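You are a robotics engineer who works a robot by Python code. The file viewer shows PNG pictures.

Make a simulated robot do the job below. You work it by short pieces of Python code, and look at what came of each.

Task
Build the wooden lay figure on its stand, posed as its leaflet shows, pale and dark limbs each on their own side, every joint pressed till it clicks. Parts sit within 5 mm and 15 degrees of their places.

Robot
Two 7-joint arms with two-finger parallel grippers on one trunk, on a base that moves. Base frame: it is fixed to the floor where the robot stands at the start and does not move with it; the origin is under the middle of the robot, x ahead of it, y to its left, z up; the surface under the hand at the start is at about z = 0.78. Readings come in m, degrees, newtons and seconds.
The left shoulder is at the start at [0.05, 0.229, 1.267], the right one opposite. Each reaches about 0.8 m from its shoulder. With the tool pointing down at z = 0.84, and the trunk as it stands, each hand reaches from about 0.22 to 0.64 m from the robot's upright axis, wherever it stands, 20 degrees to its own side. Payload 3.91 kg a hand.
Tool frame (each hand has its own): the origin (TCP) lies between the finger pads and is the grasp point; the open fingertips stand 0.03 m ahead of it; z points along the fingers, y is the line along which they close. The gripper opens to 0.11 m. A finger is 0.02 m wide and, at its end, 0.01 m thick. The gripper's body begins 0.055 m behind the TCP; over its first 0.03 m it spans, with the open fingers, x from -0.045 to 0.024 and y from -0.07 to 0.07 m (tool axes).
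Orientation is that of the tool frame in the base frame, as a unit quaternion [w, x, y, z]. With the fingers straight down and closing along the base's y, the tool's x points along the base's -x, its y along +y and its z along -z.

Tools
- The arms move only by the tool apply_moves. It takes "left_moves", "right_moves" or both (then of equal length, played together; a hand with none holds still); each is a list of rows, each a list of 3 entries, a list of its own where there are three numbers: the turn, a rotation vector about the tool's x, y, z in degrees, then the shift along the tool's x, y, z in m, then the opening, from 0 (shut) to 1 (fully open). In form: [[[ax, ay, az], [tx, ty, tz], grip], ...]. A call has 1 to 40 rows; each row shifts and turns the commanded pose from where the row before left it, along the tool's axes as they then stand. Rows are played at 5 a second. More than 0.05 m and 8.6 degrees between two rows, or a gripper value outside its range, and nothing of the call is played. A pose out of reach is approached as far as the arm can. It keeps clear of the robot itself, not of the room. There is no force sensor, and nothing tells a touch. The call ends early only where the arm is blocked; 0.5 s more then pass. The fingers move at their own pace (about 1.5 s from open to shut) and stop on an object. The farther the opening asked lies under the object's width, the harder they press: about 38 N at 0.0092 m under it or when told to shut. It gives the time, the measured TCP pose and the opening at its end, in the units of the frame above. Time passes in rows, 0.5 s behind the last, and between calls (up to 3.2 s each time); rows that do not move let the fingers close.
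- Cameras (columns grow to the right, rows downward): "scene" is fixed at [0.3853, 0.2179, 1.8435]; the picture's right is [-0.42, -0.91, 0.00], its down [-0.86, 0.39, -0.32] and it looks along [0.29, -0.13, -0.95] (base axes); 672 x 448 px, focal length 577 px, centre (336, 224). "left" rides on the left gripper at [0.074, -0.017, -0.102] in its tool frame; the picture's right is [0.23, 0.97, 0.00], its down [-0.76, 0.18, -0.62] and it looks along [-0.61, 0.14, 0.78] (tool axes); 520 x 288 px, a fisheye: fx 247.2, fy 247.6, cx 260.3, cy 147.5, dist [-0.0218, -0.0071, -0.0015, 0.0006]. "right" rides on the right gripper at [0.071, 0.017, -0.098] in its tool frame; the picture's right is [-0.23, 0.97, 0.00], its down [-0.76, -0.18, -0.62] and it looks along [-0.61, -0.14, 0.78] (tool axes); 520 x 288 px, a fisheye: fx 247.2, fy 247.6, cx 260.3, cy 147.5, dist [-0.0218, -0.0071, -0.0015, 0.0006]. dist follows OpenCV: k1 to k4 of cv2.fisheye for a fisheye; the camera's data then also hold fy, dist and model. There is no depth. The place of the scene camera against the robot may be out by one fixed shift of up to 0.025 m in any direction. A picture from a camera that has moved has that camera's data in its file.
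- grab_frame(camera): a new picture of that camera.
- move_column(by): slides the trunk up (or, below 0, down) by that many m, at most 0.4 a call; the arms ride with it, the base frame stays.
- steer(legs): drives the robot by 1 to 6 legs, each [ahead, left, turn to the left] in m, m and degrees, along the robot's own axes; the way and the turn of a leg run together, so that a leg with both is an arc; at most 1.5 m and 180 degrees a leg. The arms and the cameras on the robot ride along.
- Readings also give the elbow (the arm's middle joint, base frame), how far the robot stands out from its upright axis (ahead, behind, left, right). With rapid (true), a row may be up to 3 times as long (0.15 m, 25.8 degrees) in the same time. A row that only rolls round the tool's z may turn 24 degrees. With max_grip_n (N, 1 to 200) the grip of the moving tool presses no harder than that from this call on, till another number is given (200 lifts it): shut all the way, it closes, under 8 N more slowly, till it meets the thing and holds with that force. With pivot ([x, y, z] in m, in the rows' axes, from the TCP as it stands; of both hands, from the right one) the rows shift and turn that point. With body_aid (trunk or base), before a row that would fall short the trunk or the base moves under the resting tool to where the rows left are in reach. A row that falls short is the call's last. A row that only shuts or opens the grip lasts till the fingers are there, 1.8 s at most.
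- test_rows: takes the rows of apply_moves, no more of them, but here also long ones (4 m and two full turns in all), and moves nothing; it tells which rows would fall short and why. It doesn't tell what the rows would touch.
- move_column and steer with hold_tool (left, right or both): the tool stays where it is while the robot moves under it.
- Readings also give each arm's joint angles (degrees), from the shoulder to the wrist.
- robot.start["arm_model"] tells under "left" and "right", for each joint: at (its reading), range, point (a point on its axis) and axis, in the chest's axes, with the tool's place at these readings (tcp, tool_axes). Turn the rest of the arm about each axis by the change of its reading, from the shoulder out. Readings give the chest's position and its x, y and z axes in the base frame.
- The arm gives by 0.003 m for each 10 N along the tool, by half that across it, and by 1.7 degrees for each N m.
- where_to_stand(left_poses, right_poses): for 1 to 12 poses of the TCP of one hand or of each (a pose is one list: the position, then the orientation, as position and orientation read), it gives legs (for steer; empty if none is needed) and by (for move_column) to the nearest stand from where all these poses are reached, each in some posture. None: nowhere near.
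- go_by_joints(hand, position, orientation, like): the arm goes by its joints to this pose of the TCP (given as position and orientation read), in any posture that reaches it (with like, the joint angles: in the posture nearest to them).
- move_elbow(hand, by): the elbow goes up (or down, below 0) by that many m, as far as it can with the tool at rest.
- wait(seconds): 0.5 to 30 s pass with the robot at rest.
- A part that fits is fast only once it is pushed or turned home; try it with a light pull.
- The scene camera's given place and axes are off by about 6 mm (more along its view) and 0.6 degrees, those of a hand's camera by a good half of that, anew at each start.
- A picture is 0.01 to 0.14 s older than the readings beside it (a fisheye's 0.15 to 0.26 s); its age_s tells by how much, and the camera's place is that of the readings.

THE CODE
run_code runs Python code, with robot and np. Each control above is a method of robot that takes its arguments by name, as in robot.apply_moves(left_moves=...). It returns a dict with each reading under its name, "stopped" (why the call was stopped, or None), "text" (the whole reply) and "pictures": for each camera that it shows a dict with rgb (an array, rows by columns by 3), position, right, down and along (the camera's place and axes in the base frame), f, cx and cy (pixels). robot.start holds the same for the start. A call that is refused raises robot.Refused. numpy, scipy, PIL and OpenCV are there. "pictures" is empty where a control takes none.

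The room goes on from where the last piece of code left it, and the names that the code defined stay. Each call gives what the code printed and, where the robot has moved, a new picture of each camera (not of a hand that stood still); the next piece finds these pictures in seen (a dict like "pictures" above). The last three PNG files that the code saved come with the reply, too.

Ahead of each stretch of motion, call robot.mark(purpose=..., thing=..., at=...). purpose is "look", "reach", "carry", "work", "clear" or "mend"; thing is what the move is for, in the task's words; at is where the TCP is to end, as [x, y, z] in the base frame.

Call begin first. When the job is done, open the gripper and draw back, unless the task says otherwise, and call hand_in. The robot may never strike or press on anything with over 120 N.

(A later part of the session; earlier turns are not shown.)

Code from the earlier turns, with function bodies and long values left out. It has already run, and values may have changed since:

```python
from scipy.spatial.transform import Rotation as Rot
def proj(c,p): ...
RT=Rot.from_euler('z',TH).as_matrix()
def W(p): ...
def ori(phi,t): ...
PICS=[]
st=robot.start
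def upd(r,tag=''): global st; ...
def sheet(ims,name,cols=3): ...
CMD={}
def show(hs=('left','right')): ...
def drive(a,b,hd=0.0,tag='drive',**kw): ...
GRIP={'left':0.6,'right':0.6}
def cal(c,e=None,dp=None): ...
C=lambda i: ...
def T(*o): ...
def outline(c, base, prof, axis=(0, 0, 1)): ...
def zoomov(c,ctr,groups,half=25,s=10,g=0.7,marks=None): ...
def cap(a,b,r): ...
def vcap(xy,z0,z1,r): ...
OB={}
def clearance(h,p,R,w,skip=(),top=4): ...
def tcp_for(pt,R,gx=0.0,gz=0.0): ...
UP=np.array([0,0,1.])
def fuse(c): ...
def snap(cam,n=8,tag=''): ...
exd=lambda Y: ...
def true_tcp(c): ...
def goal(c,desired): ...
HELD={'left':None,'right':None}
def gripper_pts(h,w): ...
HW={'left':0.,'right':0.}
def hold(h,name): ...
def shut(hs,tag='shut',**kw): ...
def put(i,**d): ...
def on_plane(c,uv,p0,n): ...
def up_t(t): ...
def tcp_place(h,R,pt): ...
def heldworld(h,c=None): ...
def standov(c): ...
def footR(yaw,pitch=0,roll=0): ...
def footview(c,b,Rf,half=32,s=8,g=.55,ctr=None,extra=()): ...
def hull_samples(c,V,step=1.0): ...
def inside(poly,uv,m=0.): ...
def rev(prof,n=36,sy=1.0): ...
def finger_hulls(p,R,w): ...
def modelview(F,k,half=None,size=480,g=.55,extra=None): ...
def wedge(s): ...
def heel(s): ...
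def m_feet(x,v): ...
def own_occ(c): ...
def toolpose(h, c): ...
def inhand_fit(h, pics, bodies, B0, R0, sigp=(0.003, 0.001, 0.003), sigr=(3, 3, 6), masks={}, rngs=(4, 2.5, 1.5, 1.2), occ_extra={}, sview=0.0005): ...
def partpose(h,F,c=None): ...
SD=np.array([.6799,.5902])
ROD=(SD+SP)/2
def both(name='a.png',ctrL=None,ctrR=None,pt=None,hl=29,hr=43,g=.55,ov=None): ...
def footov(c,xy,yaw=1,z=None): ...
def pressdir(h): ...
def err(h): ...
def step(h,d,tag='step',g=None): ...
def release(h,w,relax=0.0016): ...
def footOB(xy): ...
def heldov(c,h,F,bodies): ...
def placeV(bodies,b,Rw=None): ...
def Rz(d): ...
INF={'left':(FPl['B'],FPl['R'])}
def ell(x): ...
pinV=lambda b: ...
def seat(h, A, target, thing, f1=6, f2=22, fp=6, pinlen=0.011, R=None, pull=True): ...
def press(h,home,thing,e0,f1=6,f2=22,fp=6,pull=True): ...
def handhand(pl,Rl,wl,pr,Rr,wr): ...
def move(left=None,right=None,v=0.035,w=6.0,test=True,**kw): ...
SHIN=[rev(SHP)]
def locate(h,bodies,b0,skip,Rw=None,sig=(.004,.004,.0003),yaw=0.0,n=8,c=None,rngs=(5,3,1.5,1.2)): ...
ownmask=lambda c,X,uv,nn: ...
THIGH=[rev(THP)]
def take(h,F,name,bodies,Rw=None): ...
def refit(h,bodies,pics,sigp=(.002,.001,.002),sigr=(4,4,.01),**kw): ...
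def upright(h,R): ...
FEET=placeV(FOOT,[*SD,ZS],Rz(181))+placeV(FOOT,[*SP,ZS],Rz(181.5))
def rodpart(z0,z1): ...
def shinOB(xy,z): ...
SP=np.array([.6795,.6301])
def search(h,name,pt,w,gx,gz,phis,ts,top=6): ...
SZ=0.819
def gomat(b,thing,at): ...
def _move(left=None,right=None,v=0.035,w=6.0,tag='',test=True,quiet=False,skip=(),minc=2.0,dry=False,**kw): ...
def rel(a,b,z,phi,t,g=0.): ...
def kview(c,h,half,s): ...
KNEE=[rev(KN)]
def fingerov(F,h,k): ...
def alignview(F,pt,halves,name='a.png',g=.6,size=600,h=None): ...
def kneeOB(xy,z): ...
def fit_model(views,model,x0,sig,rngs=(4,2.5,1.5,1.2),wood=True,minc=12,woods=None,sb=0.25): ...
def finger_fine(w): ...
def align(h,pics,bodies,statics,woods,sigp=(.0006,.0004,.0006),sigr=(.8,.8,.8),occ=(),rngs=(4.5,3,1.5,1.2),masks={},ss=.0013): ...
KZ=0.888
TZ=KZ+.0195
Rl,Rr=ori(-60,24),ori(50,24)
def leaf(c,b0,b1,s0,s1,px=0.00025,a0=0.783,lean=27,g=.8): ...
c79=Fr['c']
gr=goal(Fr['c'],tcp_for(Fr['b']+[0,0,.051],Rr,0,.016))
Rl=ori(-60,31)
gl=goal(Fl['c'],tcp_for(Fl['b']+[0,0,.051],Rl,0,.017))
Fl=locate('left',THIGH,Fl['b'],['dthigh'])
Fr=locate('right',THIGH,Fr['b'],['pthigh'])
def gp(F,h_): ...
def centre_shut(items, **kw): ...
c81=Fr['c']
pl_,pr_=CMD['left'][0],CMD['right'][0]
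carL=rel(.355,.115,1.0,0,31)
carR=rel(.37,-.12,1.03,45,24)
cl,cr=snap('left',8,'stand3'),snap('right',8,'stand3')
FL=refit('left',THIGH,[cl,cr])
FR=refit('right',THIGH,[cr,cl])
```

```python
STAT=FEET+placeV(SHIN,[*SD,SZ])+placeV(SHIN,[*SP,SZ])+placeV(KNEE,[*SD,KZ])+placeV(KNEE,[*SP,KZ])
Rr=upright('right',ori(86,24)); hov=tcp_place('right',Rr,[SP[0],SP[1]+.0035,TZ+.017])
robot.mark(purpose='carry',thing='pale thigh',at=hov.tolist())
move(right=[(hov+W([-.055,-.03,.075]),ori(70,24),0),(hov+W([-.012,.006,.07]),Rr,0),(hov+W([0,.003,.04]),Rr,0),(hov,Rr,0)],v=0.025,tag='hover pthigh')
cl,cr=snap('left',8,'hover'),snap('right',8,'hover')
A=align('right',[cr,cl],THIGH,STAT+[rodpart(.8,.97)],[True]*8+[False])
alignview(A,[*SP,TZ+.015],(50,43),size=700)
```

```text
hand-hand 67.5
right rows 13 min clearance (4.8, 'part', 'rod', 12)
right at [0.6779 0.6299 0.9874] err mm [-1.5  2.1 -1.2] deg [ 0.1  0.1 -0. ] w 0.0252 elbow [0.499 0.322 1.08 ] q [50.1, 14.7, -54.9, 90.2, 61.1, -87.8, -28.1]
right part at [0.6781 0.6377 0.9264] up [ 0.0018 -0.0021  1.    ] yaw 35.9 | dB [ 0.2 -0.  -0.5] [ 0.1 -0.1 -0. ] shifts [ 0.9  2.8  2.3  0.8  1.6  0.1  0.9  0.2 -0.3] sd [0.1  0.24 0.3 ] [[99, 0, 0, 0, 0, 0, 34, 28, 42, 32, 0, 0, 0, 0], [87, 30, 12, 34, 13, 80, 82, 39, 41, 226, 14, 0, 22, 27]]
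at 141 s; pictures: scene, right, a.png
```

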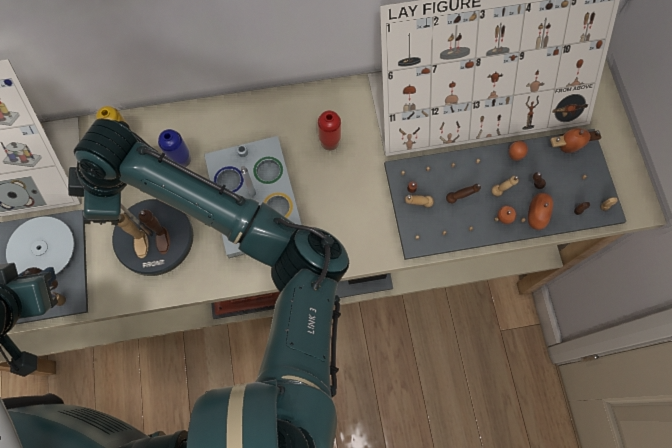

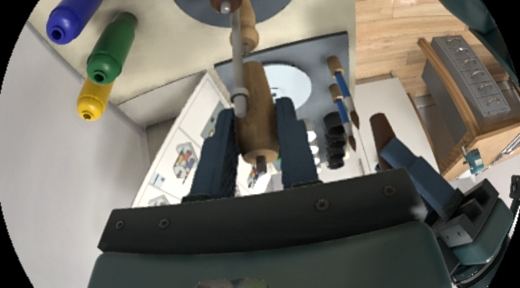

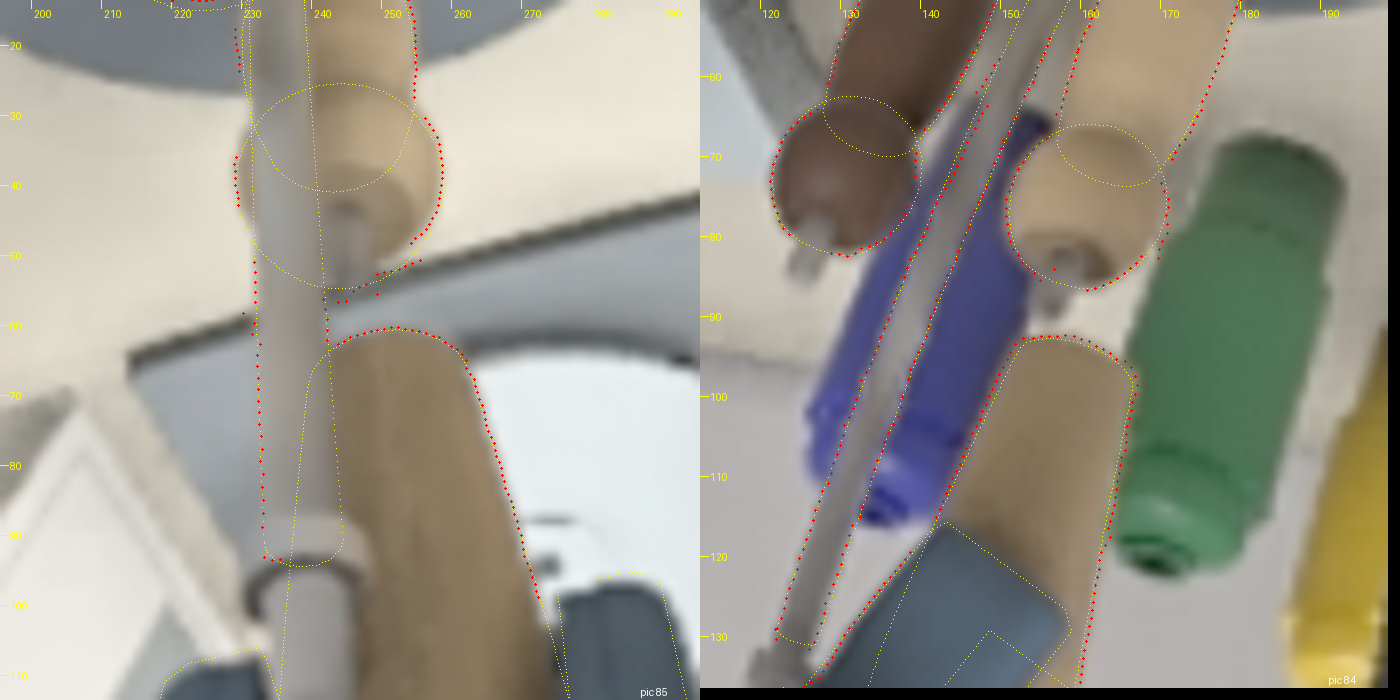

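```python
seat('right',A,[*SP,TZ],'pale thigh',f1=0,f2=22,fp=9)
cl,cr=snap('left',8,'in'),snap('right',8,'in')
A=align('right',[cr,cl],THIGH,STAT+[rodpart(.8,.97)],[True]*8+[False])
alignview(A,[*SP,TZ+.015],(50,43),size=520)
```

```text
inserted: err change [ 1.2 -1.4  1. ]
touch cmd z 0.9707 z 0.9728 err [-0.1  1.7  2.1] w 0.0252
press cmd z 0.9636 z 0.9719 err [-1.1  0.2  8.3] w 0.0252
travel 0.9 force 34.1 z below planned home -3.3
pull cmd z 0.9755 z 0.9711 err [-0.5  1.2 -4.5] w 0.0249
rise in pull -0.8 of 2.5
right part at [0.6797 0.6294 0.9084] up [-0.0006  0.0063  1.    ] yaw 35.9 | dB [-0.2 -0.2  0.4] [-0.6  0.4  0. ] shifts [-0.6  2.7  1.   1.   1.5 -0.8  0.5  0.2 -0.1] sd [0.09 0.23 0.36] [[93, 0, 0, 23, 0, 8, 46, 33, 35, 0, 0, 0, 0, 0], [53, 30, 12, 34, 13, 80, 82, 40, 28, 190, 14, 18, 5, 39]]
at 145 s; pictures: scene, right, a.png
```

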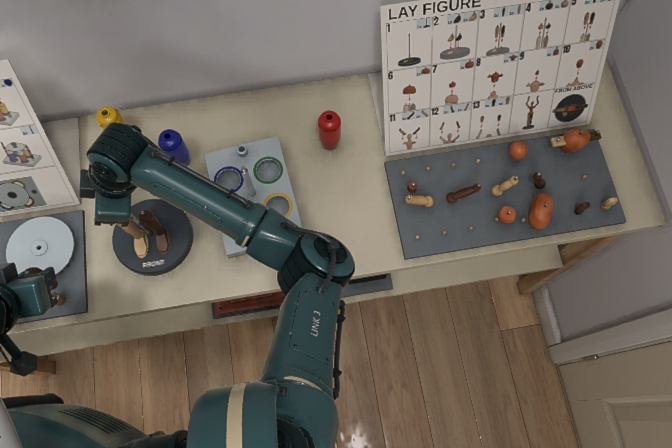

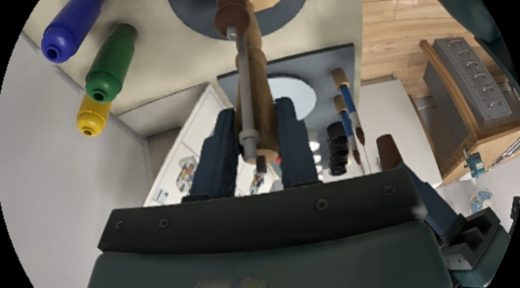

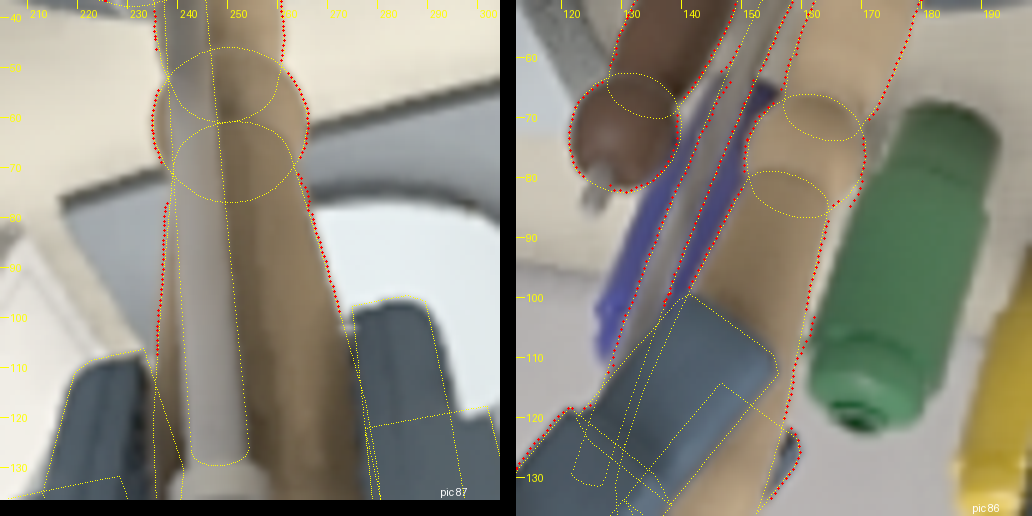

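```python
TZ=0.9082
def thighOB(xy,z): return [vcap(xy,z+.005,z+.03,.0115),vcap(xy,z+.04,z+.058,.0134),vcap(xy,z+.07,z+.077,.003)]
OB['rod']=[vcap(ROD,.79,.9865,.0031),vcap(ROD,.976,.977,.005)]
robot.mark(purpose='clear',thing='pale thigh',at=W([0.56,0.46,1.0]).tolist())
release('right',0.038,relax=0.004)
OB['pthigh']=thighOB(SP,TZ)
p,R=CMD['right']
move(right=[(p+UP*.03+W([0,-.008,0]),None,0.37),(p+UP*.062+W([-.015,-.04,0]),ori(78,24),0.4),(W([.61,.52,1.02]),ori(45,27),.42),(W([0.565,0.465,1.0]),ori(15,30),0.45)],v=0.03,tag='clear R')
Rl=upright('left',ori(-86,31)); hov=tcp_place('left',Rl,[SD[0],SD[1]-.003,TZ+.017])
robot.mark(purpose='carry',thing='dark thigh',at=hov.tolist())
move(left=[(hov+W([-.075,.08,.06]),ori(-45,31),0),(hov+W([-.04,.01,.075]),ori(-75,31),0),(hov+W([-.008,-.006,.065]),Rl,0),(hov+W([0,-.003,.035]),Rl,0),(hov,Rl,0)],v=0.025,tag='hover dthigh')
cl,cr=snap('left',8,'hover'),snap('right',8,'hover')
STAT=STAT[:8]+placeV(THIGH,[*SP,TZ])
A=align('left',[cl,cr],THIGH,STAT+[rodpart(.8,.97)],[True]*9+[False])
alignview(A,[*SD,TZ+.015],(50,43),size=700)
```

```text
released 0.038 [-0.3  1.  -0.1]
hand-hand 78.1
right rows 16 min clearance (5.1, 'finger', 'pthigh', 0)
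right at [0.5638 0.466  1.0004] err mm [-1.2  1.   0.4] deg [ 0.  -0.1 -0.1] w 0.0492 elbow [0.351 0.195 1.039] q [19.4, 40.5, -42.4, 140.8, 25.5, -96.7, 45.6]
hand-hand 98.5
left rows 21 min clearance (5.6, 'part', 'rod', 20)
left at [0.679  0.5968 0.99  ] err mm [-0.1  0.5  0.2] deg [-0.   0.2  0.1] w 0.0253 elbow [0.554 0.953 1.251] q [87.9, 24.4, -108.1, 92.4, 100.4, -41.5, -24.4]
left part at [0.6797 0.5887 0.9291] up [0.0097 0.0105 0.9999] yaw -25.9 | dB [ 0.2 -0.5 -0.7] [-0.7  0.1 -0.1] shifts [ 0.3  0.5  3.1  0.1  3.2  2.3  0.3 -0.1 -0. ] sd [0.1  0.32 0.28] [[80, 0, 0, 0, 0, 13, 0, 18, 0, 122, 0, 0, 0, 0, 0], [69, 44, 12, 45, 13, 78, 76, 37, 23, 88, 201, 2, 14, 0, 0]]
at 154 s; pictures: scene, right, left, a.png
```

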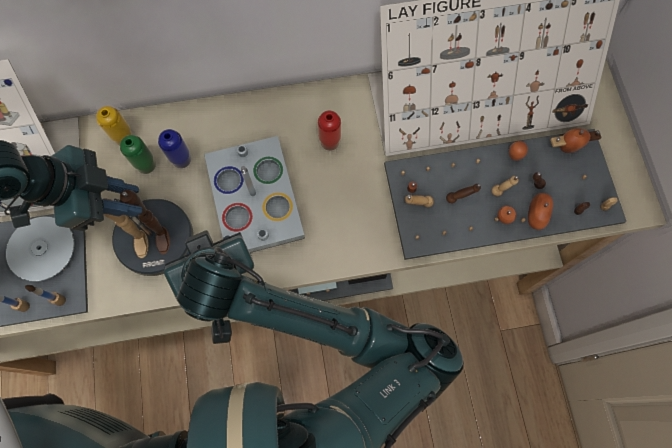

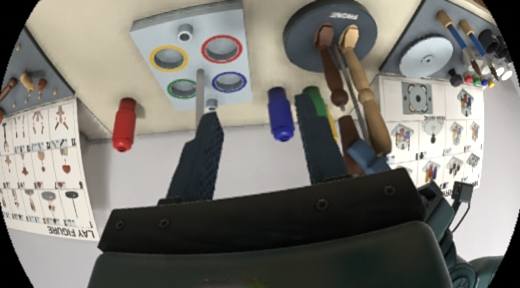

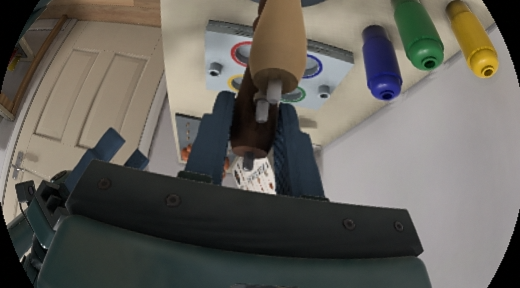

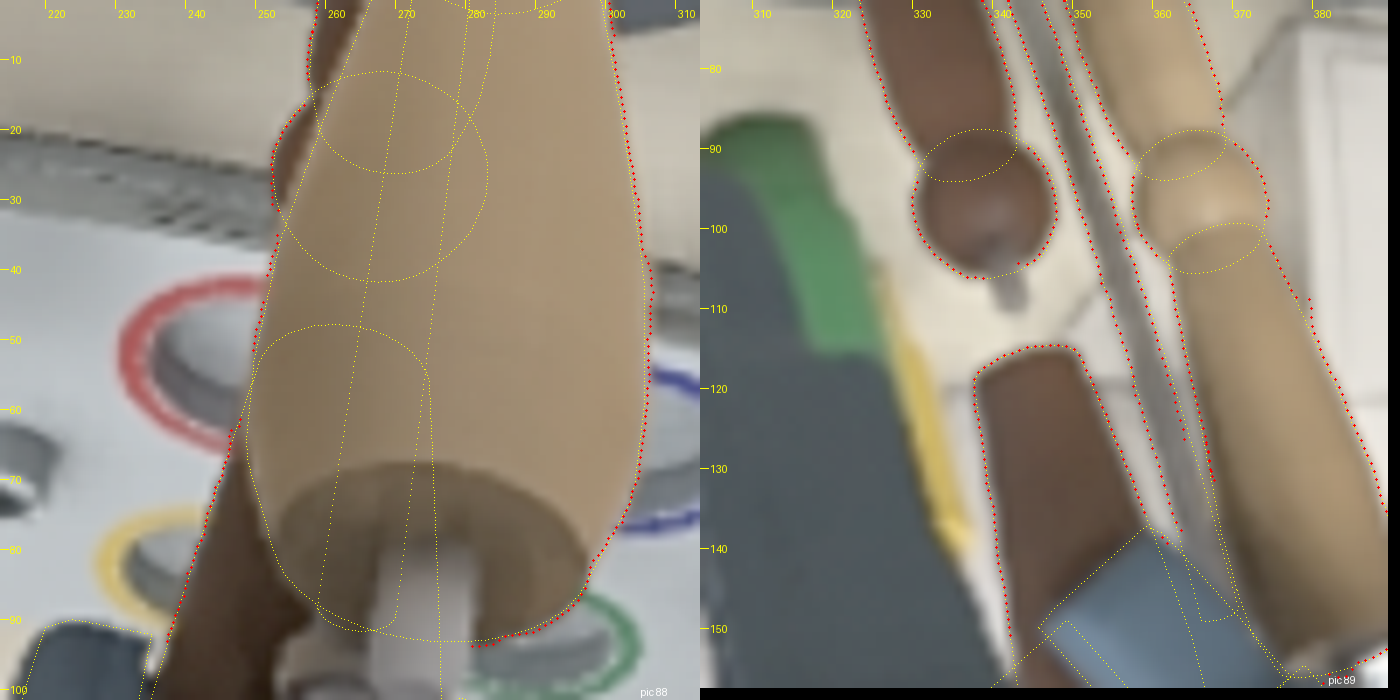

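```python
print(clearance('left',tcp_place('left',Rl,[*SD,TZ]),Rl,.0253,['dknee']))
u=RT@A['Rw'][:,2]; Rn=Rot.from_rotvec(np.cross(u,UP)*.6).as_matrix()@CMD['left'][1]
seat('left',A,[*SD,TZ],'dark thigh',f1=0,f2=22,fp=8,R=Rn)
cl,cr=snap('left',8,'in'),snap('right',8,'in')
A=align('left',[cl,cr],THIGH,STAT+[rodpart(.8,.97)],[True]*9+[False])
alignview(A,[*SD,TZ+.025],(50,43),size=520)
```

```text
[(3.7, 'part', 'rod'), (7.5, 'finger', 'rod'), (7.9, 'finger', 'pthigh'), (11.9, 'part', 'dshin')]
inserted: err change [ 0.5 -1.1 -0.2]
touch cmd z 0.97 z 0.972 err [ 0.5 -0.5  2.1] w 0.0253
press cmd z 0.9632 z 0.9716 err [0.2 0.9 8.3] w 0.0253
travel 0.5 force 31.1 z below planned home -2.4
pull cmd z 0.9734 z 0.9715 err [ 0.4 -0.8 -2. ] w 0.0253
rise in pull -0.1 of 2.1
left part at [0.679  0.5896 0.9087] up [0.0059 0.005  1.    ] yaw -26.0 | dB [ 0.  -0.2 -0. ] [ 0.1  0.3 -0. ] shifts [-0.7  0.3  1.4 -0.3  2.6  0.7  0.3 -0.1  0. ] sd [0.13 0.3  0.36] [[73, 0, 0, 0, 0, 32, 0, 20, 16, 106, 0, 0, 0, 0, 0], [49, 44, 12, 45, 13, 78, 77, 24, 23, 76, 177, 0, 9, 3, 13]]
at 158 s; pictures: scene, left, a.png
```

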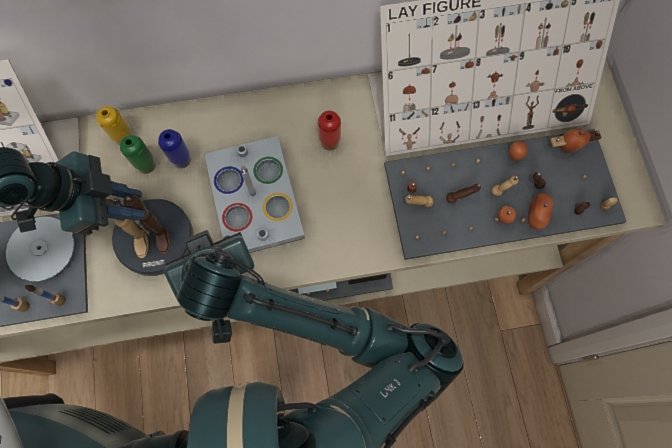

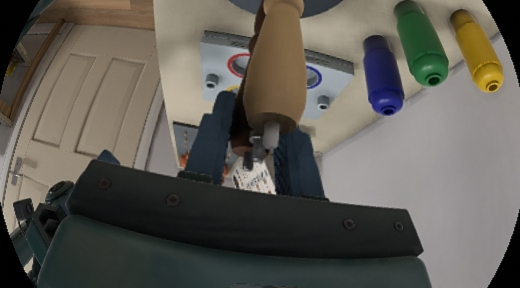

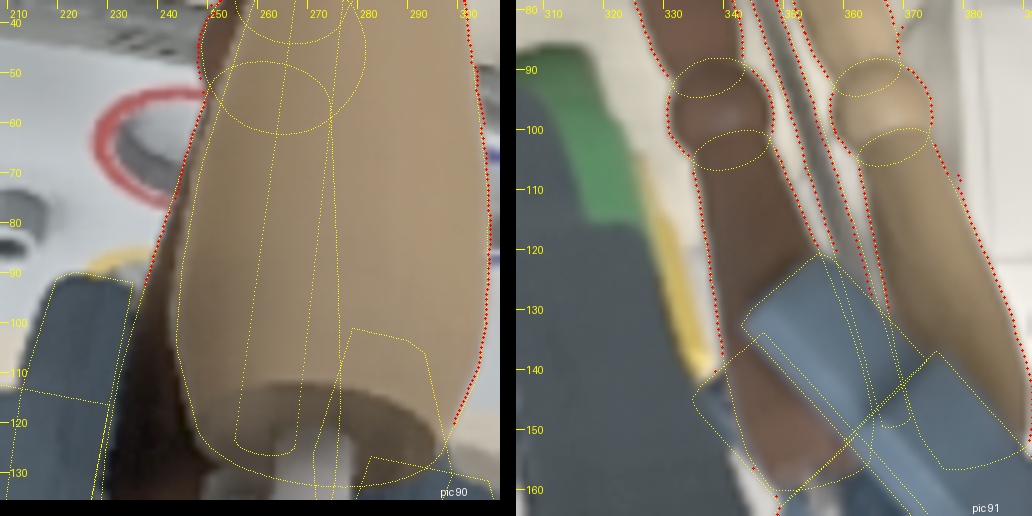

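```python
def sring(rx,ry,z,e=2.0,n=48):
    th=np.linspace(0,2*np.pi,n,endpoint=False); c_,s_=np.cos(th),np.sin(th)
    return np.c_[rx*np.sign(c_)*np.abs(c_)**(2/e),ry*np.sign(s_)*np.abs(s_)**(2/e),np.full(n,z)]
PZs=[0,.006,.015,.025,.033,.040]
def pelvis_m(s): return [np.vstack([sring(s[i],s[6+i],z*s[13]/.04,s[12]) for i,z in enumerate(PZs)])]
def vis(i,p,m=25):
    uv=proj(C(i),W(p)); return m<uv[0]<520-m and m*.6<uv[1]<150
hand_ids=[c['id'] for c in PICS if c['cam']!='scene']
OBfull=dict(OB)
ids=[i for i in hand_ids if vis(i,[.606,-.121,.81]) and np.linalg.norm(C(i)['position']-W([.606,-.121,.81]))<.36]; print(ids)
ids=[2,5,7,12,14,20,41,61,63,60]
def mkviews(ids,skip): return [dict(c=C(i),k=k,occ=own_occ(PICS[i]),skip=skip) for k,i in enumerate(ids)]
s0=np.r_[.019,.021,.021,.019,.015,.009,.034,.037,.036,.033,.027,.016,2.4,.04]
def mp(x,v): return placeV(pelvis_m(x),x[14:17]+x[18+3*v['k']:21+3*v['k']],Rz(x[17]))
FPv=fit_model(mkviews(ids,['pelvis','pegs']),mp,np.r_[s0,.606,-.121,.788,75,np.zeros(3*len(ids))],np.r_[[.004]*12,.4,.003,.002,.002,.0005,8,[.0008]*(3*len(ids))],rngs=(6,4,2.5,1.5))
print(FPv['x'][:18],FPv['cnt'])
sheet([modelview(FPv,k,size=300) for k in range(len(ids))],'a.png',5)
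```

```text
[2, 7, 9, 12, 14, 16, 20, 41, 44, 61, 62, 63, 64, 65, 78, 80]
[ 0.0185  0.0196  0.0198  0.0179  0.0157  0.0093  0.0333  0.0352  0.0352  0.0315  0.0279  0.0158  2.5712  0.0394  0.605  -0.1211  0.7896 64.6364] [[137], [96], [85], [174], [178], [128], [129], [194], [211], [131]]
at 158 s; pictures: a.png
```

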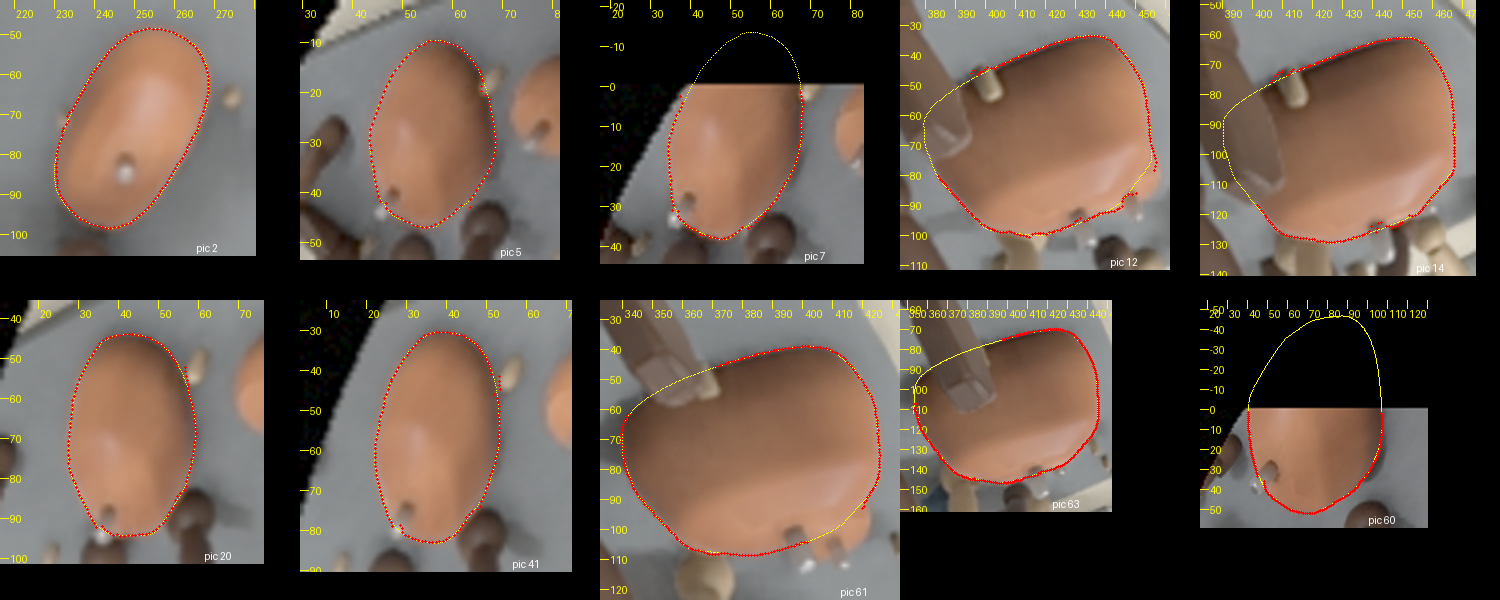

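```python
PZs=np.array([0,.003,.008,.013,.018,.023,.028,.033,.037,.040])
def pelvis_m(s): return [np.vstack([sring(s[i],s[i]*s[10],z*s[12]/.04,s[11]) for i,z in enumerate(PZs)])]
x=FPv['x']; r0=np.interp(PZs,[0,.006,.015,.025,.033,.040],x[:6])
def mp(x,v): return placeV(pelvis_m(x),x[13:16]+x[17+3*v['k']:20+3*v['k']],Rz(x[16]))
ids=[2,5,12,14,20,41,61,63,78]
FPv=fit_model(mkviews(ids,['pelvis','pegs']),mp,np.r_[r0,1.78,2.57,.04,x[14:16],.7885,x[17],np.zeros(3*len(ids))],np.r_[[.001]*10,.1,.3,.002,.002,.002,.0005,3,[.0008]*(3*len(ids))],rngs=(2.5,1.5))
print(FPv['x'][:17]); PELV=pelvis_m(FPv['x']); PB=FPv['x'][13:16].copy(); PYAW=FPv['x'][16]
print('peg',T((61,368.5,53.5),(12,399.5,52),(14,415.5,79.5),(2,232.6,72.3)))
WZ=np.array([0,.003,.007,.011,.015,.019,.021])
def mw(x,v): return placeV([rev(np.c_[x[:7],WZ*x[7]/.021])],x[8:11]+x[11+3*v['k']:14+3*v['k']])
ids=[2,5,11,13,15,20,41,62,78]
FW=fit_model(mkviews(ids,['waist','pegs']),mw,np.r_[.012,.0145,.016,.0165,.016,.0145,.013,.021,.6088,-.057,.7885,np.zeros(3*len(ids))],np.r_[[.002]*7,.002,.002,.002,.0005,[.0008]*(3*len(ids))],rngs=(4,2.5,1.5))
print(FW['x'][:11],FW['cnt']); WAIST=[rev(np.c_[FW['x'][:7],WZ*FW['x'][7]/.021])]; WB=FW['x'][8:11].copy()
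sheet([modelview(FW,k,size=260) for k in (0,2,3,5,7)]+[modelview(FPv,k,size=260,half=60) for k in (2,6)],'a.png',7)
```

```text
[ 0.0185  0.0193  0.0197  0.0198  0.0191  0.0183  0.0169  0.0155  0.012   0.0087  1.7866  2.5424  0.0395  0.605  -0.1211  0.7895 64.7601]
peg (array([ 0.6051, -0.1432,  0.7967]), np.float64(2.8))
[ 0.0135  0.015   0.0164  0.0167  0.0162  0.0147  0.0138  0.0205  0.6086 -0.0575  0.7888] [[77], [61], [115], [112], [110], [85], [85], [118], [82]]
at 158 s; pictures: a.png
```

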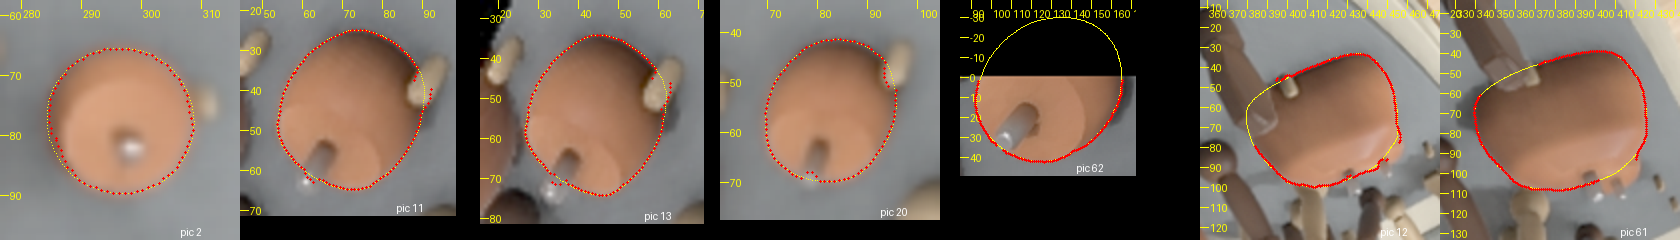

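```python
PEG=[(0.0027,0),(0.0027,0.0092),(0.0017,0.0105)]
pg={'a':(.596,-.147),'b':(.596,-.088),'c':(.596,-.038)}
ims=[]
for n,ii in (('a',(2,12,14,61,63)),('b',(2,11,20,41,13)),('c',(2,11,13,20,41))):
    for i in ii:
        b=W([*pg[n],.7885]); ims.append(zoomov(C(i),proj(C(i),b+UP*.007),[[outline(C(i),b,PEG)]],13,10,.7))
sheet(ims,'a.png',5)
```

```text
at 158 s; pictures: a.png
```

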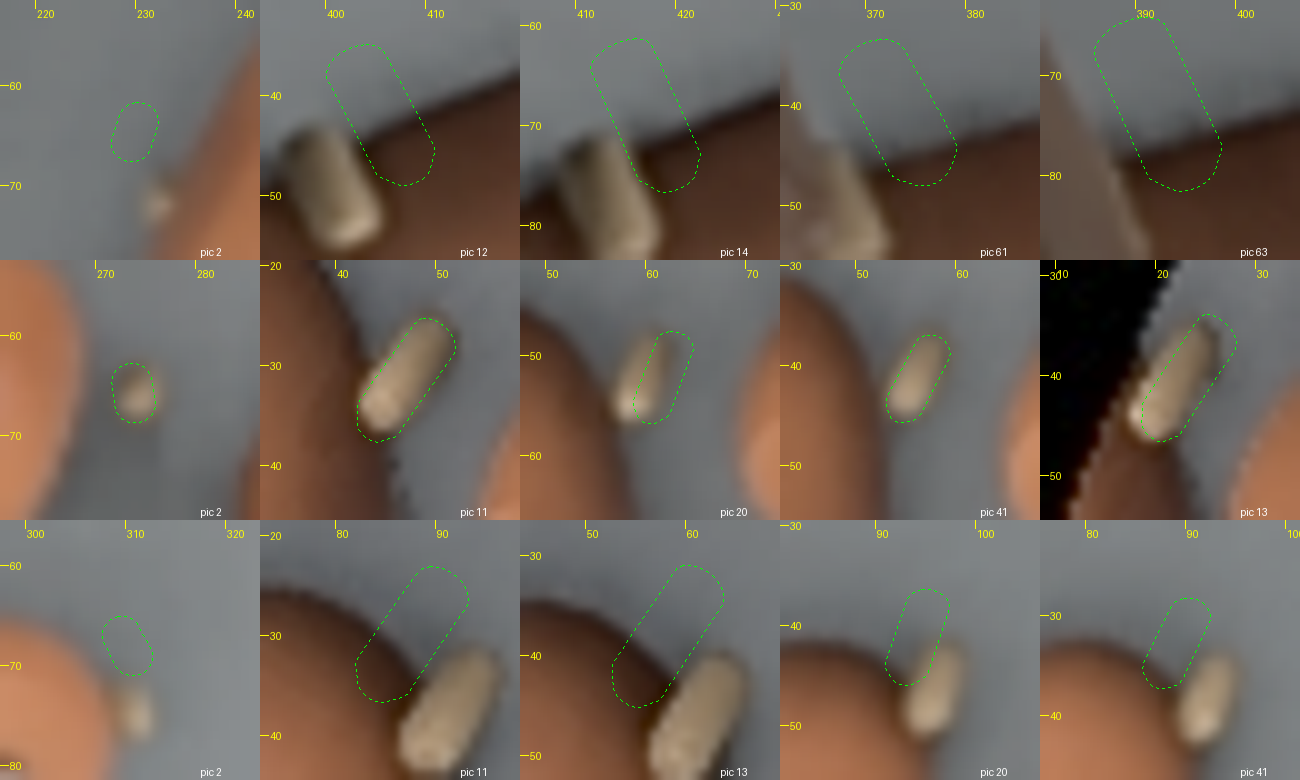

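```python
pa=T((2,232.4,72),(12,401.7,52.8),(14,415.5,82),(61,369.5,53.5)); pc=T((2,311.4,75.8),(11,89.5,41.5),(13,59.3,50),(20,95.5,50),(41,91.7,41)); print(pa,pc)
OB['pegs']=[vcap(xy,.79,.7965,.003) for xy in [(.595,.0655),(.595,.112),(.595,.018),pc[0][:2],(.596,-.088),pa[0][:2],(.661,-.228),(.7285,.018),(.7285,.118),(.7285,.068),(.7285,-.032)]]
ld=Rz(PYAW)@[0,1,0]
OB['pelvis']=[cap(PB+ld*.016+[0,0,z],PB-ld*.016+[0,0,z],r) for z,r in ((.008,.02),(.02,.0192))]+[vcap(PB,.83,.836,.003)]
OB['waist']=[vcap(WB,.797,.80,.0168),vcap(WB,.81,.816,.003)]
hl,hw=HELD['left'],HW['left']; HELD['left']=None; HW['left']=0
search('left','waist',WB+[0,0,.011],.043,.002,.0245,range(-90,31,10),(24,30),6)
for t in (0,10,20):
    R=ori(PYAW-90,t); g=tcp_for(PB+[0,0,.015],R,0,.0255); print(t,clearance('right',g,R,.05,['pelvis','waist'],5))
HELD['left'],HW['left']=hl,hw
```

```text
(array([ 0.6044, -0.1435,  0.7982]), np.float64(1.7)) (array([ 0.6044, -0.0367,  0.7988]), np.float64(1.5))
waist 0.043 ((9.0, 'finger', 'pfore'), -80, 30)
waist 0.043 ((9.0, 'finger', 'pfore'), -80, 24)
waist 0.043 ((7.7, 'finger', 'pfore'), -70, 30)
waist 0.043 ((7.7, 'finger', 'pfore'), -90, 24)
waist 0.043 ((7.6, 'finger', 'pfore'), -70, 24)
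waist 0.043 ((7.3, 'body', 'dupper'), -90, 30)
0 [(3.9, 'finger', 'pegs'), (12.5, 'finger', 'table'), (23.8, 'finger', 'pfore'), (23.8, 'finger', 'dhand'), (28.2, 'finger', 'dfore')]
10 [(4.8, 'finger', 'pegs'), (10.9, 'finger', 'table'), (25.9, 'finger', 'dhand'), (27.1, 'finger', 'pfore'), (33.4, 'finger', 'dfore')]
20 [(5.6, 'finger', 'pegs'), (9.4, 'finger', 'table'), (28.4, 'finger', 'dhand'), (30.3, 'finger', 'pfore'), (36.6, 'finger', 'dfore')]
at 158 s; pictures: none, as the robot has not moved
```

```python
robot.mark(purpose='clear',thing='dark thigh',at=W([0.58,0.68,1.02]).tolist())
release('left',0.038,relax=0.002)
OB['dthigh']=thighOB(SD,TZ)
p,R=CMD['left']
move(left=[(p+UP*.03+W([0,.006,0]),None,0.38),(p+UP*.068+W([-.012,.035,0]),None,0.4),(W([0.58,0.68,1.03]),ori(-60,30),0.42)],v=0.03,tag='clear L')
cl,cr=snap('left',6,'after thighs'),snap('right',6,'after thighs'); LEGPICS=[cl,cr]
robot.mark(purpose='reach',thing='pelvis and waist',at=W([0.59,0.21,1.03]).tolist())
drive(0.215,0.245,-16)
Rl=ori(-78,30); gl=tcp_for(WB+[0,0,.011],Rl,.002,.0245)
Rr=ori(PYAW-90,20); gr=tcp_for(PB+[0,0,.0135],Rr,0,.0255)
robot.mark(purpose='reach',thing='waist',at=gl.tolist())
move(left=[(W([.595,.09,.96]),Rl,.42),(gl+UP*.075+W([0,.015,0]),Rl,.41),(gl+UP*.035,Rl,.4)],right=[(W([.545,-.10,.97]),ori(-10,25),.48),(W([.575,-.19,.93]),Rr,.48)],v=0.03,tag='pre waist',minc=4)
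print(st['stands out'])
Fl=locate('left',WAIST,WB,['waist','pegs'])
modelview(Fl,0,half=45,size=450).save('a.png')
```

```text
released 0.0384 [0.  0.7 1.1]
hand-hand 102.5
left rows 9 min clearance (7.1, 'finger', 'dthigh', 0)
left at [0.5812 0.6803 1.0328] err mm [1.2 0.3 2.8] deg [-0.1 -0.2  0.1] w 0.0456 elbow [0.497 1.046 1.29 ] q [97.6, 44.1, -114.1, 130.4, 63.5, -46.2, 36.4]
base [0.2139 0.2471 1.2679] -16.393169584451424 [0.2692, 0.1792, -31.5] [0.415, 0.295, 0.501, 0.492]
hand-hand 60.1
left rows 13 min clearance (10.8, 'finger', 'pfore', 12)
right rows 13 min clearance (70.6, 'finger', 'pelvis', 12)
left at [ 0.608  -0.0478  0.8567] err mm [ 1.6 -0.6 -0.3] deg [ 0.1 -0.2  0. ] w 0.0446 elbow [0.584 0.313 1.158] q [70.4, -7.8, -113.0, 62.7, 67.5, -35.5, 23.8]
right at [ 0.5746 -0.1893  0.9291] err mm [-0.4  0.7 -0.9] deg [ 0.  -0.3  0. ] w 0.052 elbow [ 0.226 -0.227  1.071] q [20.8, 47.4, -28.7, 106.7, 38.6, -83.9, 40.5]
[0.507, 0.295, 0.295, 0.525]
left found [ 0.6096 -0.0571  0.7889] d [1.  0.4 0. ] yaw -0.0 sd [0.12 0.33 0.29] [[142]]
at 169 s; pictures: scene, right, left, a.png
```

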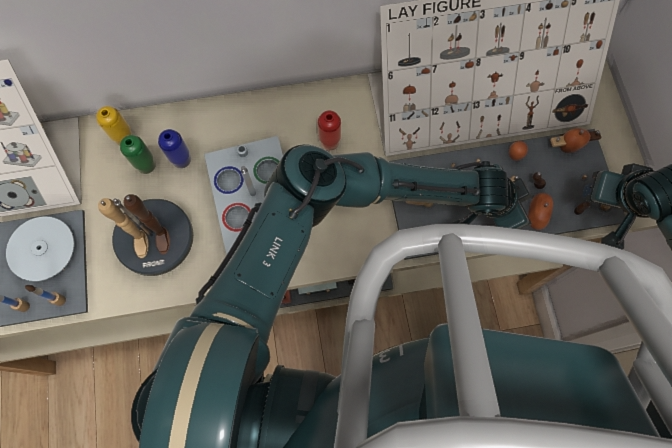

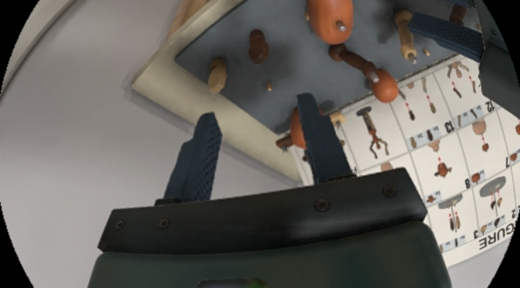

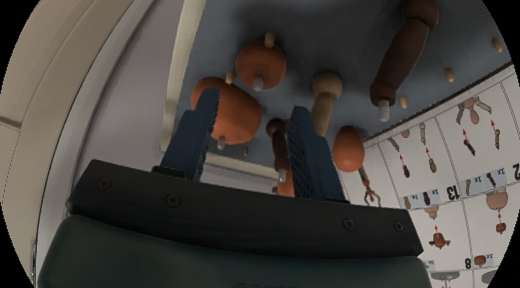

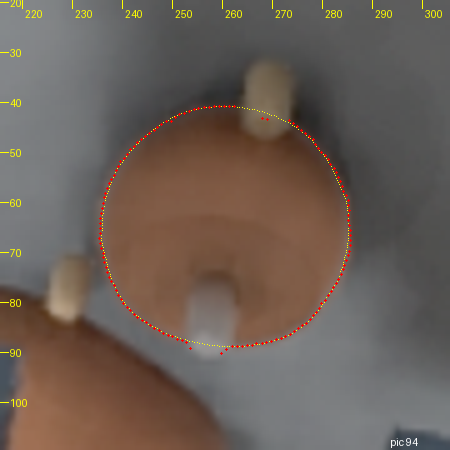

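```python
gl=goal(Fl['c'],tcp_for(Fl['b']+[0,0,.011],Rl,.002,.0235))
move(left=[(gl+UP*.02,Rl,.39),(gl,Rl,.38)],v=0.012,skip=['waist'],tag='at waist',minc=0)
Fl=locate('left',WAIST,Fl['b'],['waist','pegs'],sig=(.002,.002,.0006))
centre_shut({'left':(Fl,.0105,'waist',WAIST)})
assert .030<st['left_grip_width']<.035
pl_=CMD['left'][0]
carL=rel(.355,.10,1.06,-5,30)
robot.mark(purpose='carry',thing='waist',at=carL[0].tolist())
move(left=[(pl_+UP*.04,None,0),(pl_+UP*.10+W([0,.03,0]),None,0),(W([.60,.14,1.0]),ori(-50,30),0),carL],minc=-1,tag='lift waist')
robot.mark(purpose='reach',thing='pelvis',at=gr.tolist())
move(right=[(gr+UP*.085+W([-.005,-.015,0]),Rr,.48),(gr+UP*.045,Rr,.47)],v=0.025,tag='pre pelvis')
Fr=locate('right',PELV,PB,['pelvis','pegs'],Rw=Rz(PYAW),yaw=3)
modelview(Fr,0,size=500).save('a.png')
```

```text
hand-hand 80.2
left rows 4 min clearance (2.7, 'finger', 'table', 3)
left at [ 0.6063 -0.0474  0.8203] err mm [ 0.5 -1.1 -0.9] deg [ 0.2 -0.1 -0. ] w 0.0427 elbow [0.565 0.305 1.136] q [65.9, -10.2, -115.0, 55.6, 68.4, -31.8, 20.3]
left found [ 0.6075 -0.0526  0.7873] d [-2.1  4.5 -1.5] yaw -0.0 sd [0.22 0.66 0.43] [[136]]
left grasp point in tool [ 0.0063 -0.0003  0.0224]
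left at [ 0.6055 -0.0474  0.8208] err mm [ 0.  -1.  -0.4] deg [ 0.2 -0.2  0. ] w 0.0326 elbow [0.565 0.305 1.136] q [65.9, -10.1, -115.0, 55.9, 68.0, -31.9, 20.8]
hand-hand 70.8
left rows 16 min clearance (-0.5, 'part', 'pegs', 0)
left at [0.5834 0.2412 1.0593] err mm [ 0.9 -0.1 -0.7] deg [-0.1 -0.1  0.1] w 0.0326 elbow [0.625 0.541 1.274] q [92.0, 37.3, -103.0, 140.0, 52.0, -86.5, 101.5]
hand-hand 232.8
right rows 6 min clearance (22.1, 'finger', 'pelvis', 5)
right at [ 0.5961 -0.119   0.8711] err mm [-1.  -1.6 -0.9] deg [-0.   0.2 -0.1] w 0.052 elbow [ 0.256 -0.187  1.034] q [21.4, 35.9, -37.4, 101.4, 26.9, -82.4, 46.1]
right found [ 0.6033 -0.1184  0.7892] d [-1.7  2.7 -0.4] yaw 0.6 sd [0.19 0.13 0.28] [[230]]
at 177 s; pictures: scene, right, left, a.png
```

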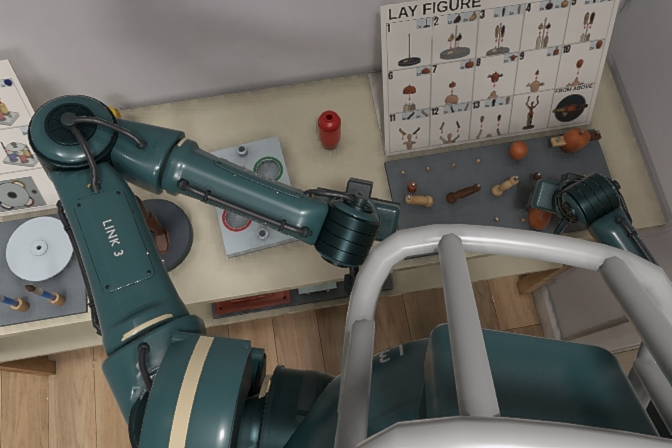

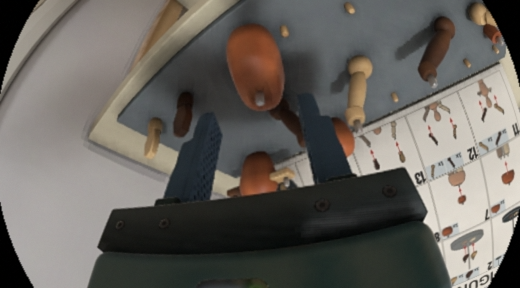

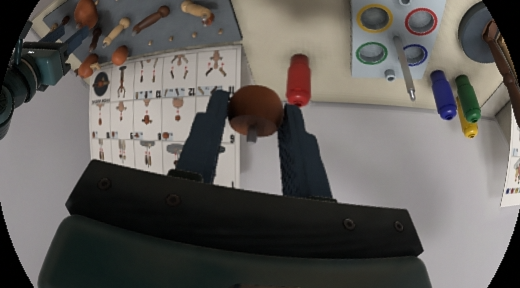

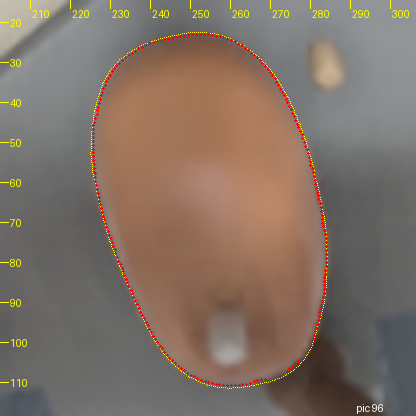

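```python
Rr=ori(PYAW+Fr['x'][3]-90,20)
gr=goal(Fr['c'],tcp_for(Fr['b']+[0,0,.0138],Rr,0,.0255))
move(right=[(gr+UP*.025,Rr,.46),(gr,Rr,.45)],v=0.012,skip=['pelvis'],tag='at pelvis',minc=0)
Fr=locate('right',PELV,Fr['b'],['pelvis','pegs'],Rw=Fr['Rw'],yaw=1.5,sig=(.002,.002,.0006))
modelview(Fr,0,size=450).save('a.png')
centre_shut({'right':(Fr,.0138,'pelvis',PELV)})
cr=snap('right',8,'pelvis held')
FR=refit('right',PELV,[cr],sigr=(2,2,3))
modelview(FR,0,size=450).save('b.png')
```

```text
hand-hand 232.9
right rows 5 min clearance (4.1, 'finger', 'pegs', 4)
right at [ 0.5943 -0.1145  0.8273] err mm [-1.6 -0.9 -0.4] deg [ 0.1  0.2 -0.2] w 0.0501 elbow [ 0.249 -0.172  1.024] q [19.1, 33.9, -39.2, 95.6, 24.0, -75.7, 45.3]
right found [ 0.6026 -0.1187  0.7873] d [-0.7 -0.3 -1.9] yaw 0.5 sd [0.34 0.25 0.38] [[255]]
right grasp point in tool [ 0.0001 -0.0005  0.0276]
right at [ 0.5948 -0.1151  0.8273] err mm [-0.8 -1.  -0.4] deg [ 0.1  0.2 -0.2] w 0.0381 elbow [ 0.245 -0.173  1.023] q [19.1, 33.9, -39.1, 95.5, 24.1, -75.6, 45.2]
right B [ 0.0034 -0.0002  0.0376] +- [0.51 0.19 0.77] rot [ 2.6  1.  -1. ] +- [0.5 0.5 0.3] n [190] view shifts [-0.  0.  0.]
   up [ 0.0455 -0.0015  0.999 ]
at 179 s; pictures: scene, right, a.png, b.png
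```

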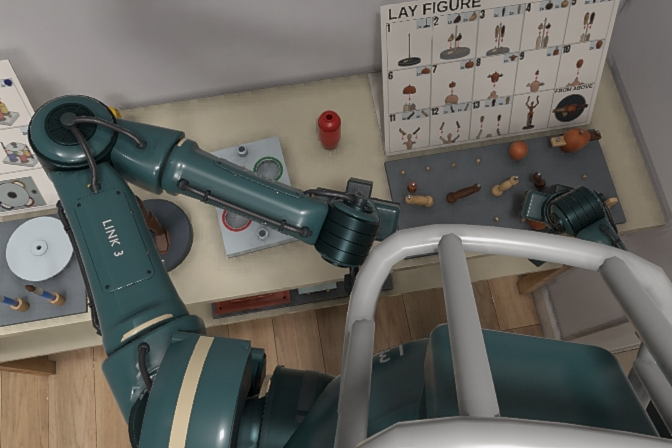

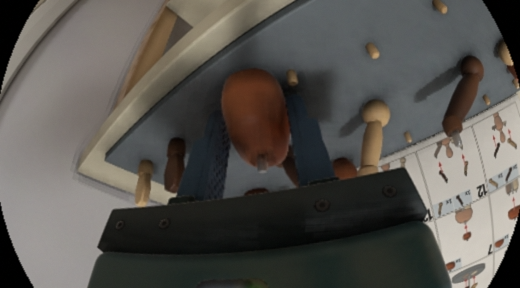

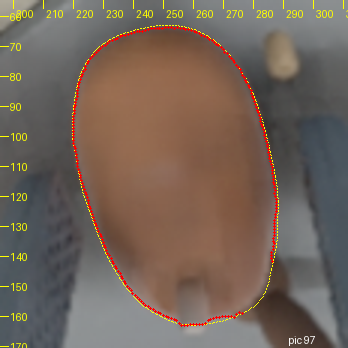

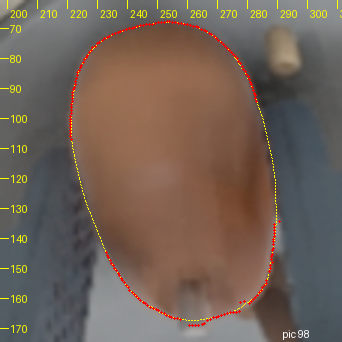

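```python
pr_=CMD['right'][0]; carR=rel(.375,-.12,1.06,50,20)
robot.mark(purpose='carry',thing='pelvis',at=carR[0].tolist())
move(right=[(pr_+UP*.04,None,0),(pr_+UP*.11,None,0),(W([.56,-.04,1.01]),ori(10,20),0),carR],minc=-3,tag='carry pelvis')
cl0,cr0=snap('left',8,'carry pelvis'),snap('right',8,'carry pelvis')
robot.mark(purpose='carry',thing='pelvis and waist to the stand',at=W([0.585,0.49,1.06]).tolist())
drive(0.21,0.61)
cl,cr=snap('left',8,'stand4'),snap('right',8,'stand4')
FR=refit('right',PELV,[cr,cl,cr0,cl0],sigr=(3,3,3),sigp=(.003,.001,.003))
INF['left']=(np.array([.002,0,.0235])-up_t(30)*.011,INF['left'][1])
FL=refit('left',WAIST,[cl,cr,cl0],sigr=(2,2,.01))
sheet([modelview(F,k,size=380) for F in (FR,FL) for k in (0,1)],'a.png',4)
```

```text
hand-hand 116.8
right rows 16 min clearance (3.3, 'part', 'pegs', 0)
right at [0.5394 0.0232 1.0599] err mm [-0.3 -1.3 -0.1] deg [ 0.1 -0.   0.1] w 0.0381 elbow [ 0.32  -0.219  1.097] q [43.2, 39.4, -44.4, 130.8, 61.3, -100.6, 18.7]
base [0.2101 0.614  1.2692] 0.0840840276060047 [0.3618, 0.5403, -14.8] [0.42, 0.295, 0.465, 0.487]
right B [ 0.0025 -0.0002  0.0385] +- [0.17 0.12 0.27] rot [-2.3 -0.7  0.2] +- [0.2 0.3 0.3] n [185, 133, 180, 137] view shifts [ 0.   0.   0.  -0.3 -0.1 -0.1 -0.  -0.   0.   0.6 -0.2  0.6]
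   up [-0.0037  0.0007  1.    ]
left B [0.0077 0.     0.0318] +- [0.29 0.11 0.51] rot [ 0.9  0.5 -0. ] +- [0.4 0.5 0. ] n [113, 11, 119] view shifts [-0.  -0.   0.   0.3  0.   0.5 -0.   0.   0. ]
   up [0.0142 0.0078 0.9999]
at 187 s; pictures: scene, right, left, a.png
```

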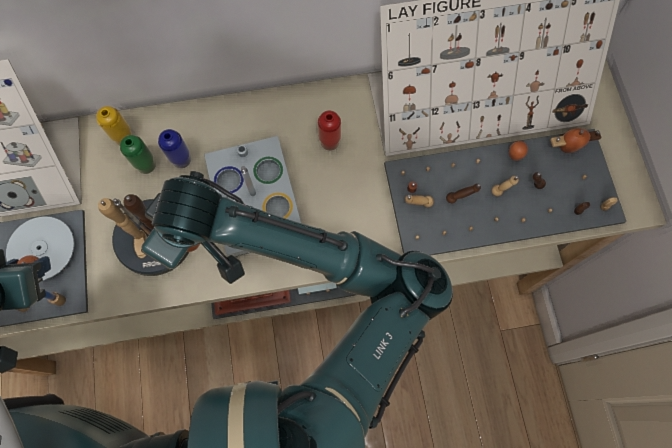

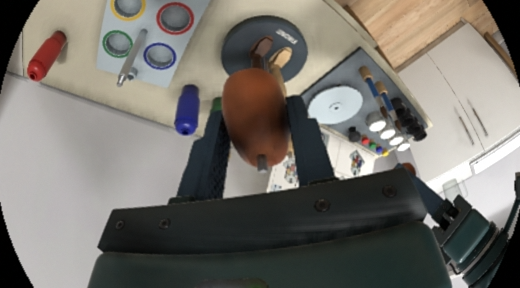

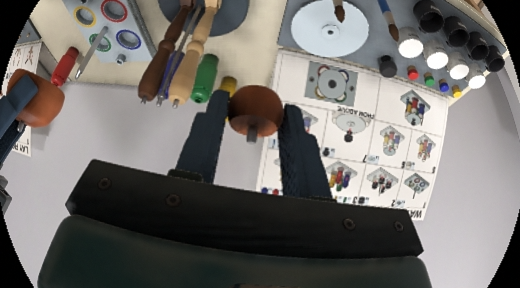

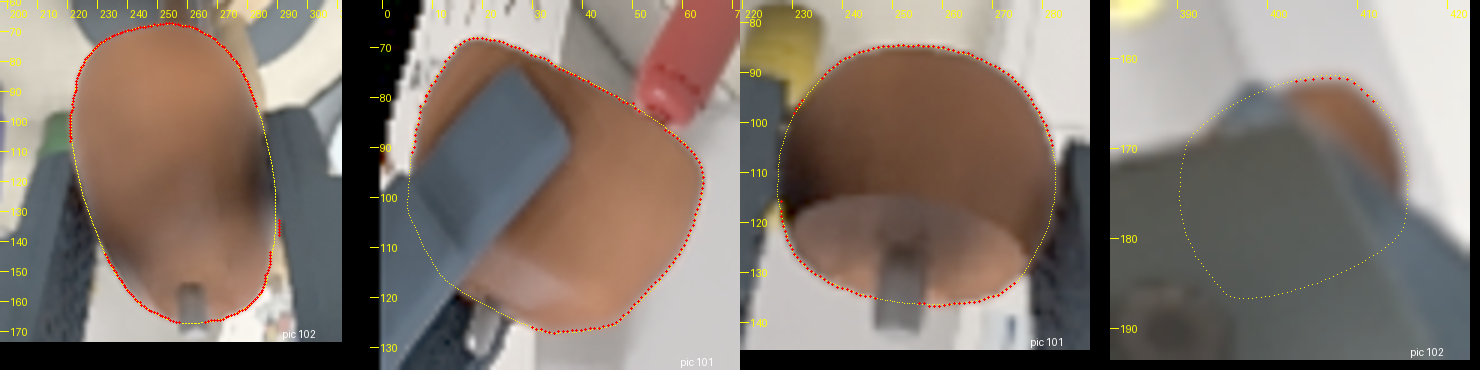

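```python
def lean(V,d,z0=0.80,z1=0.98):
    Y=V@RT; Y=Y+np.outer((Y[:,2]-z0)/(z1-z0),[d[0],d[1],0]); return Y@RT.T
def legs(x):
    D=placeV(SHIN,[*SD,SZ])+placeV(KNEE,[*SD,KZ])+placeV(THIGH,[*SD,TZ+x[6]]); Pp=placeV(SHIN,[*SP,SZ])+placeV(KNEE,[*SP,KZ])+placeV(THIGH,[*SP,TZ+x[7]])
    return FEET+[lean(V,x[0:2]) for V in D]+[lean(V,x[2:4]) for V in Pp]+[lean(rodpart(.8,.97),x[4:6])]
pics=LEGPICS+[cl]; print([c['id'] for c in pics])
views=[dict(c=cal(c),k=k,occ=own_occ(c)+([HELD['left']@c['R'].T+c['tcp']] if c is cl else [])) for k,c in enumerate(pics)]
FLg=fit_model(views,lambda x,v:[V-W(x[8+3*v['k']:11+3*v['k']]) for V in legs(x)],np.zeros(8+9),np.r_[[.001]*8,[.0015]*9],woods=[True]*10+[False],rngs=(3,2,1.5))
print(np.round(FLg['x']*1000,2),np.round(FLg['sd'][:8]*1000,2),FLg['cnt'])
alignview(FLg,[*ROD,.96],(36,36,36),size=504)
```

```text
[92, 93, 101]
[-0.19 -0.39  0.18  0.11  0.49  0.03 -0.52 -0.87  1.34 -0.52  0.51  0.48  2.69  0.22  0.9   2.46  0.07] [0.15 0.11 0.18 0.11 0.23 0.14 0.22 0.25] [[51, 9, 45, 13, 55, 14, 88, 55, 13, 50, 104], [44, 13, 45, 13, 79, 24, 114, 77, 23, 103, 210], [3, 10, 3, 11, 62, 20, 111, 62, 23, 115, 193]]
at 187 s; pictures: a.png
```

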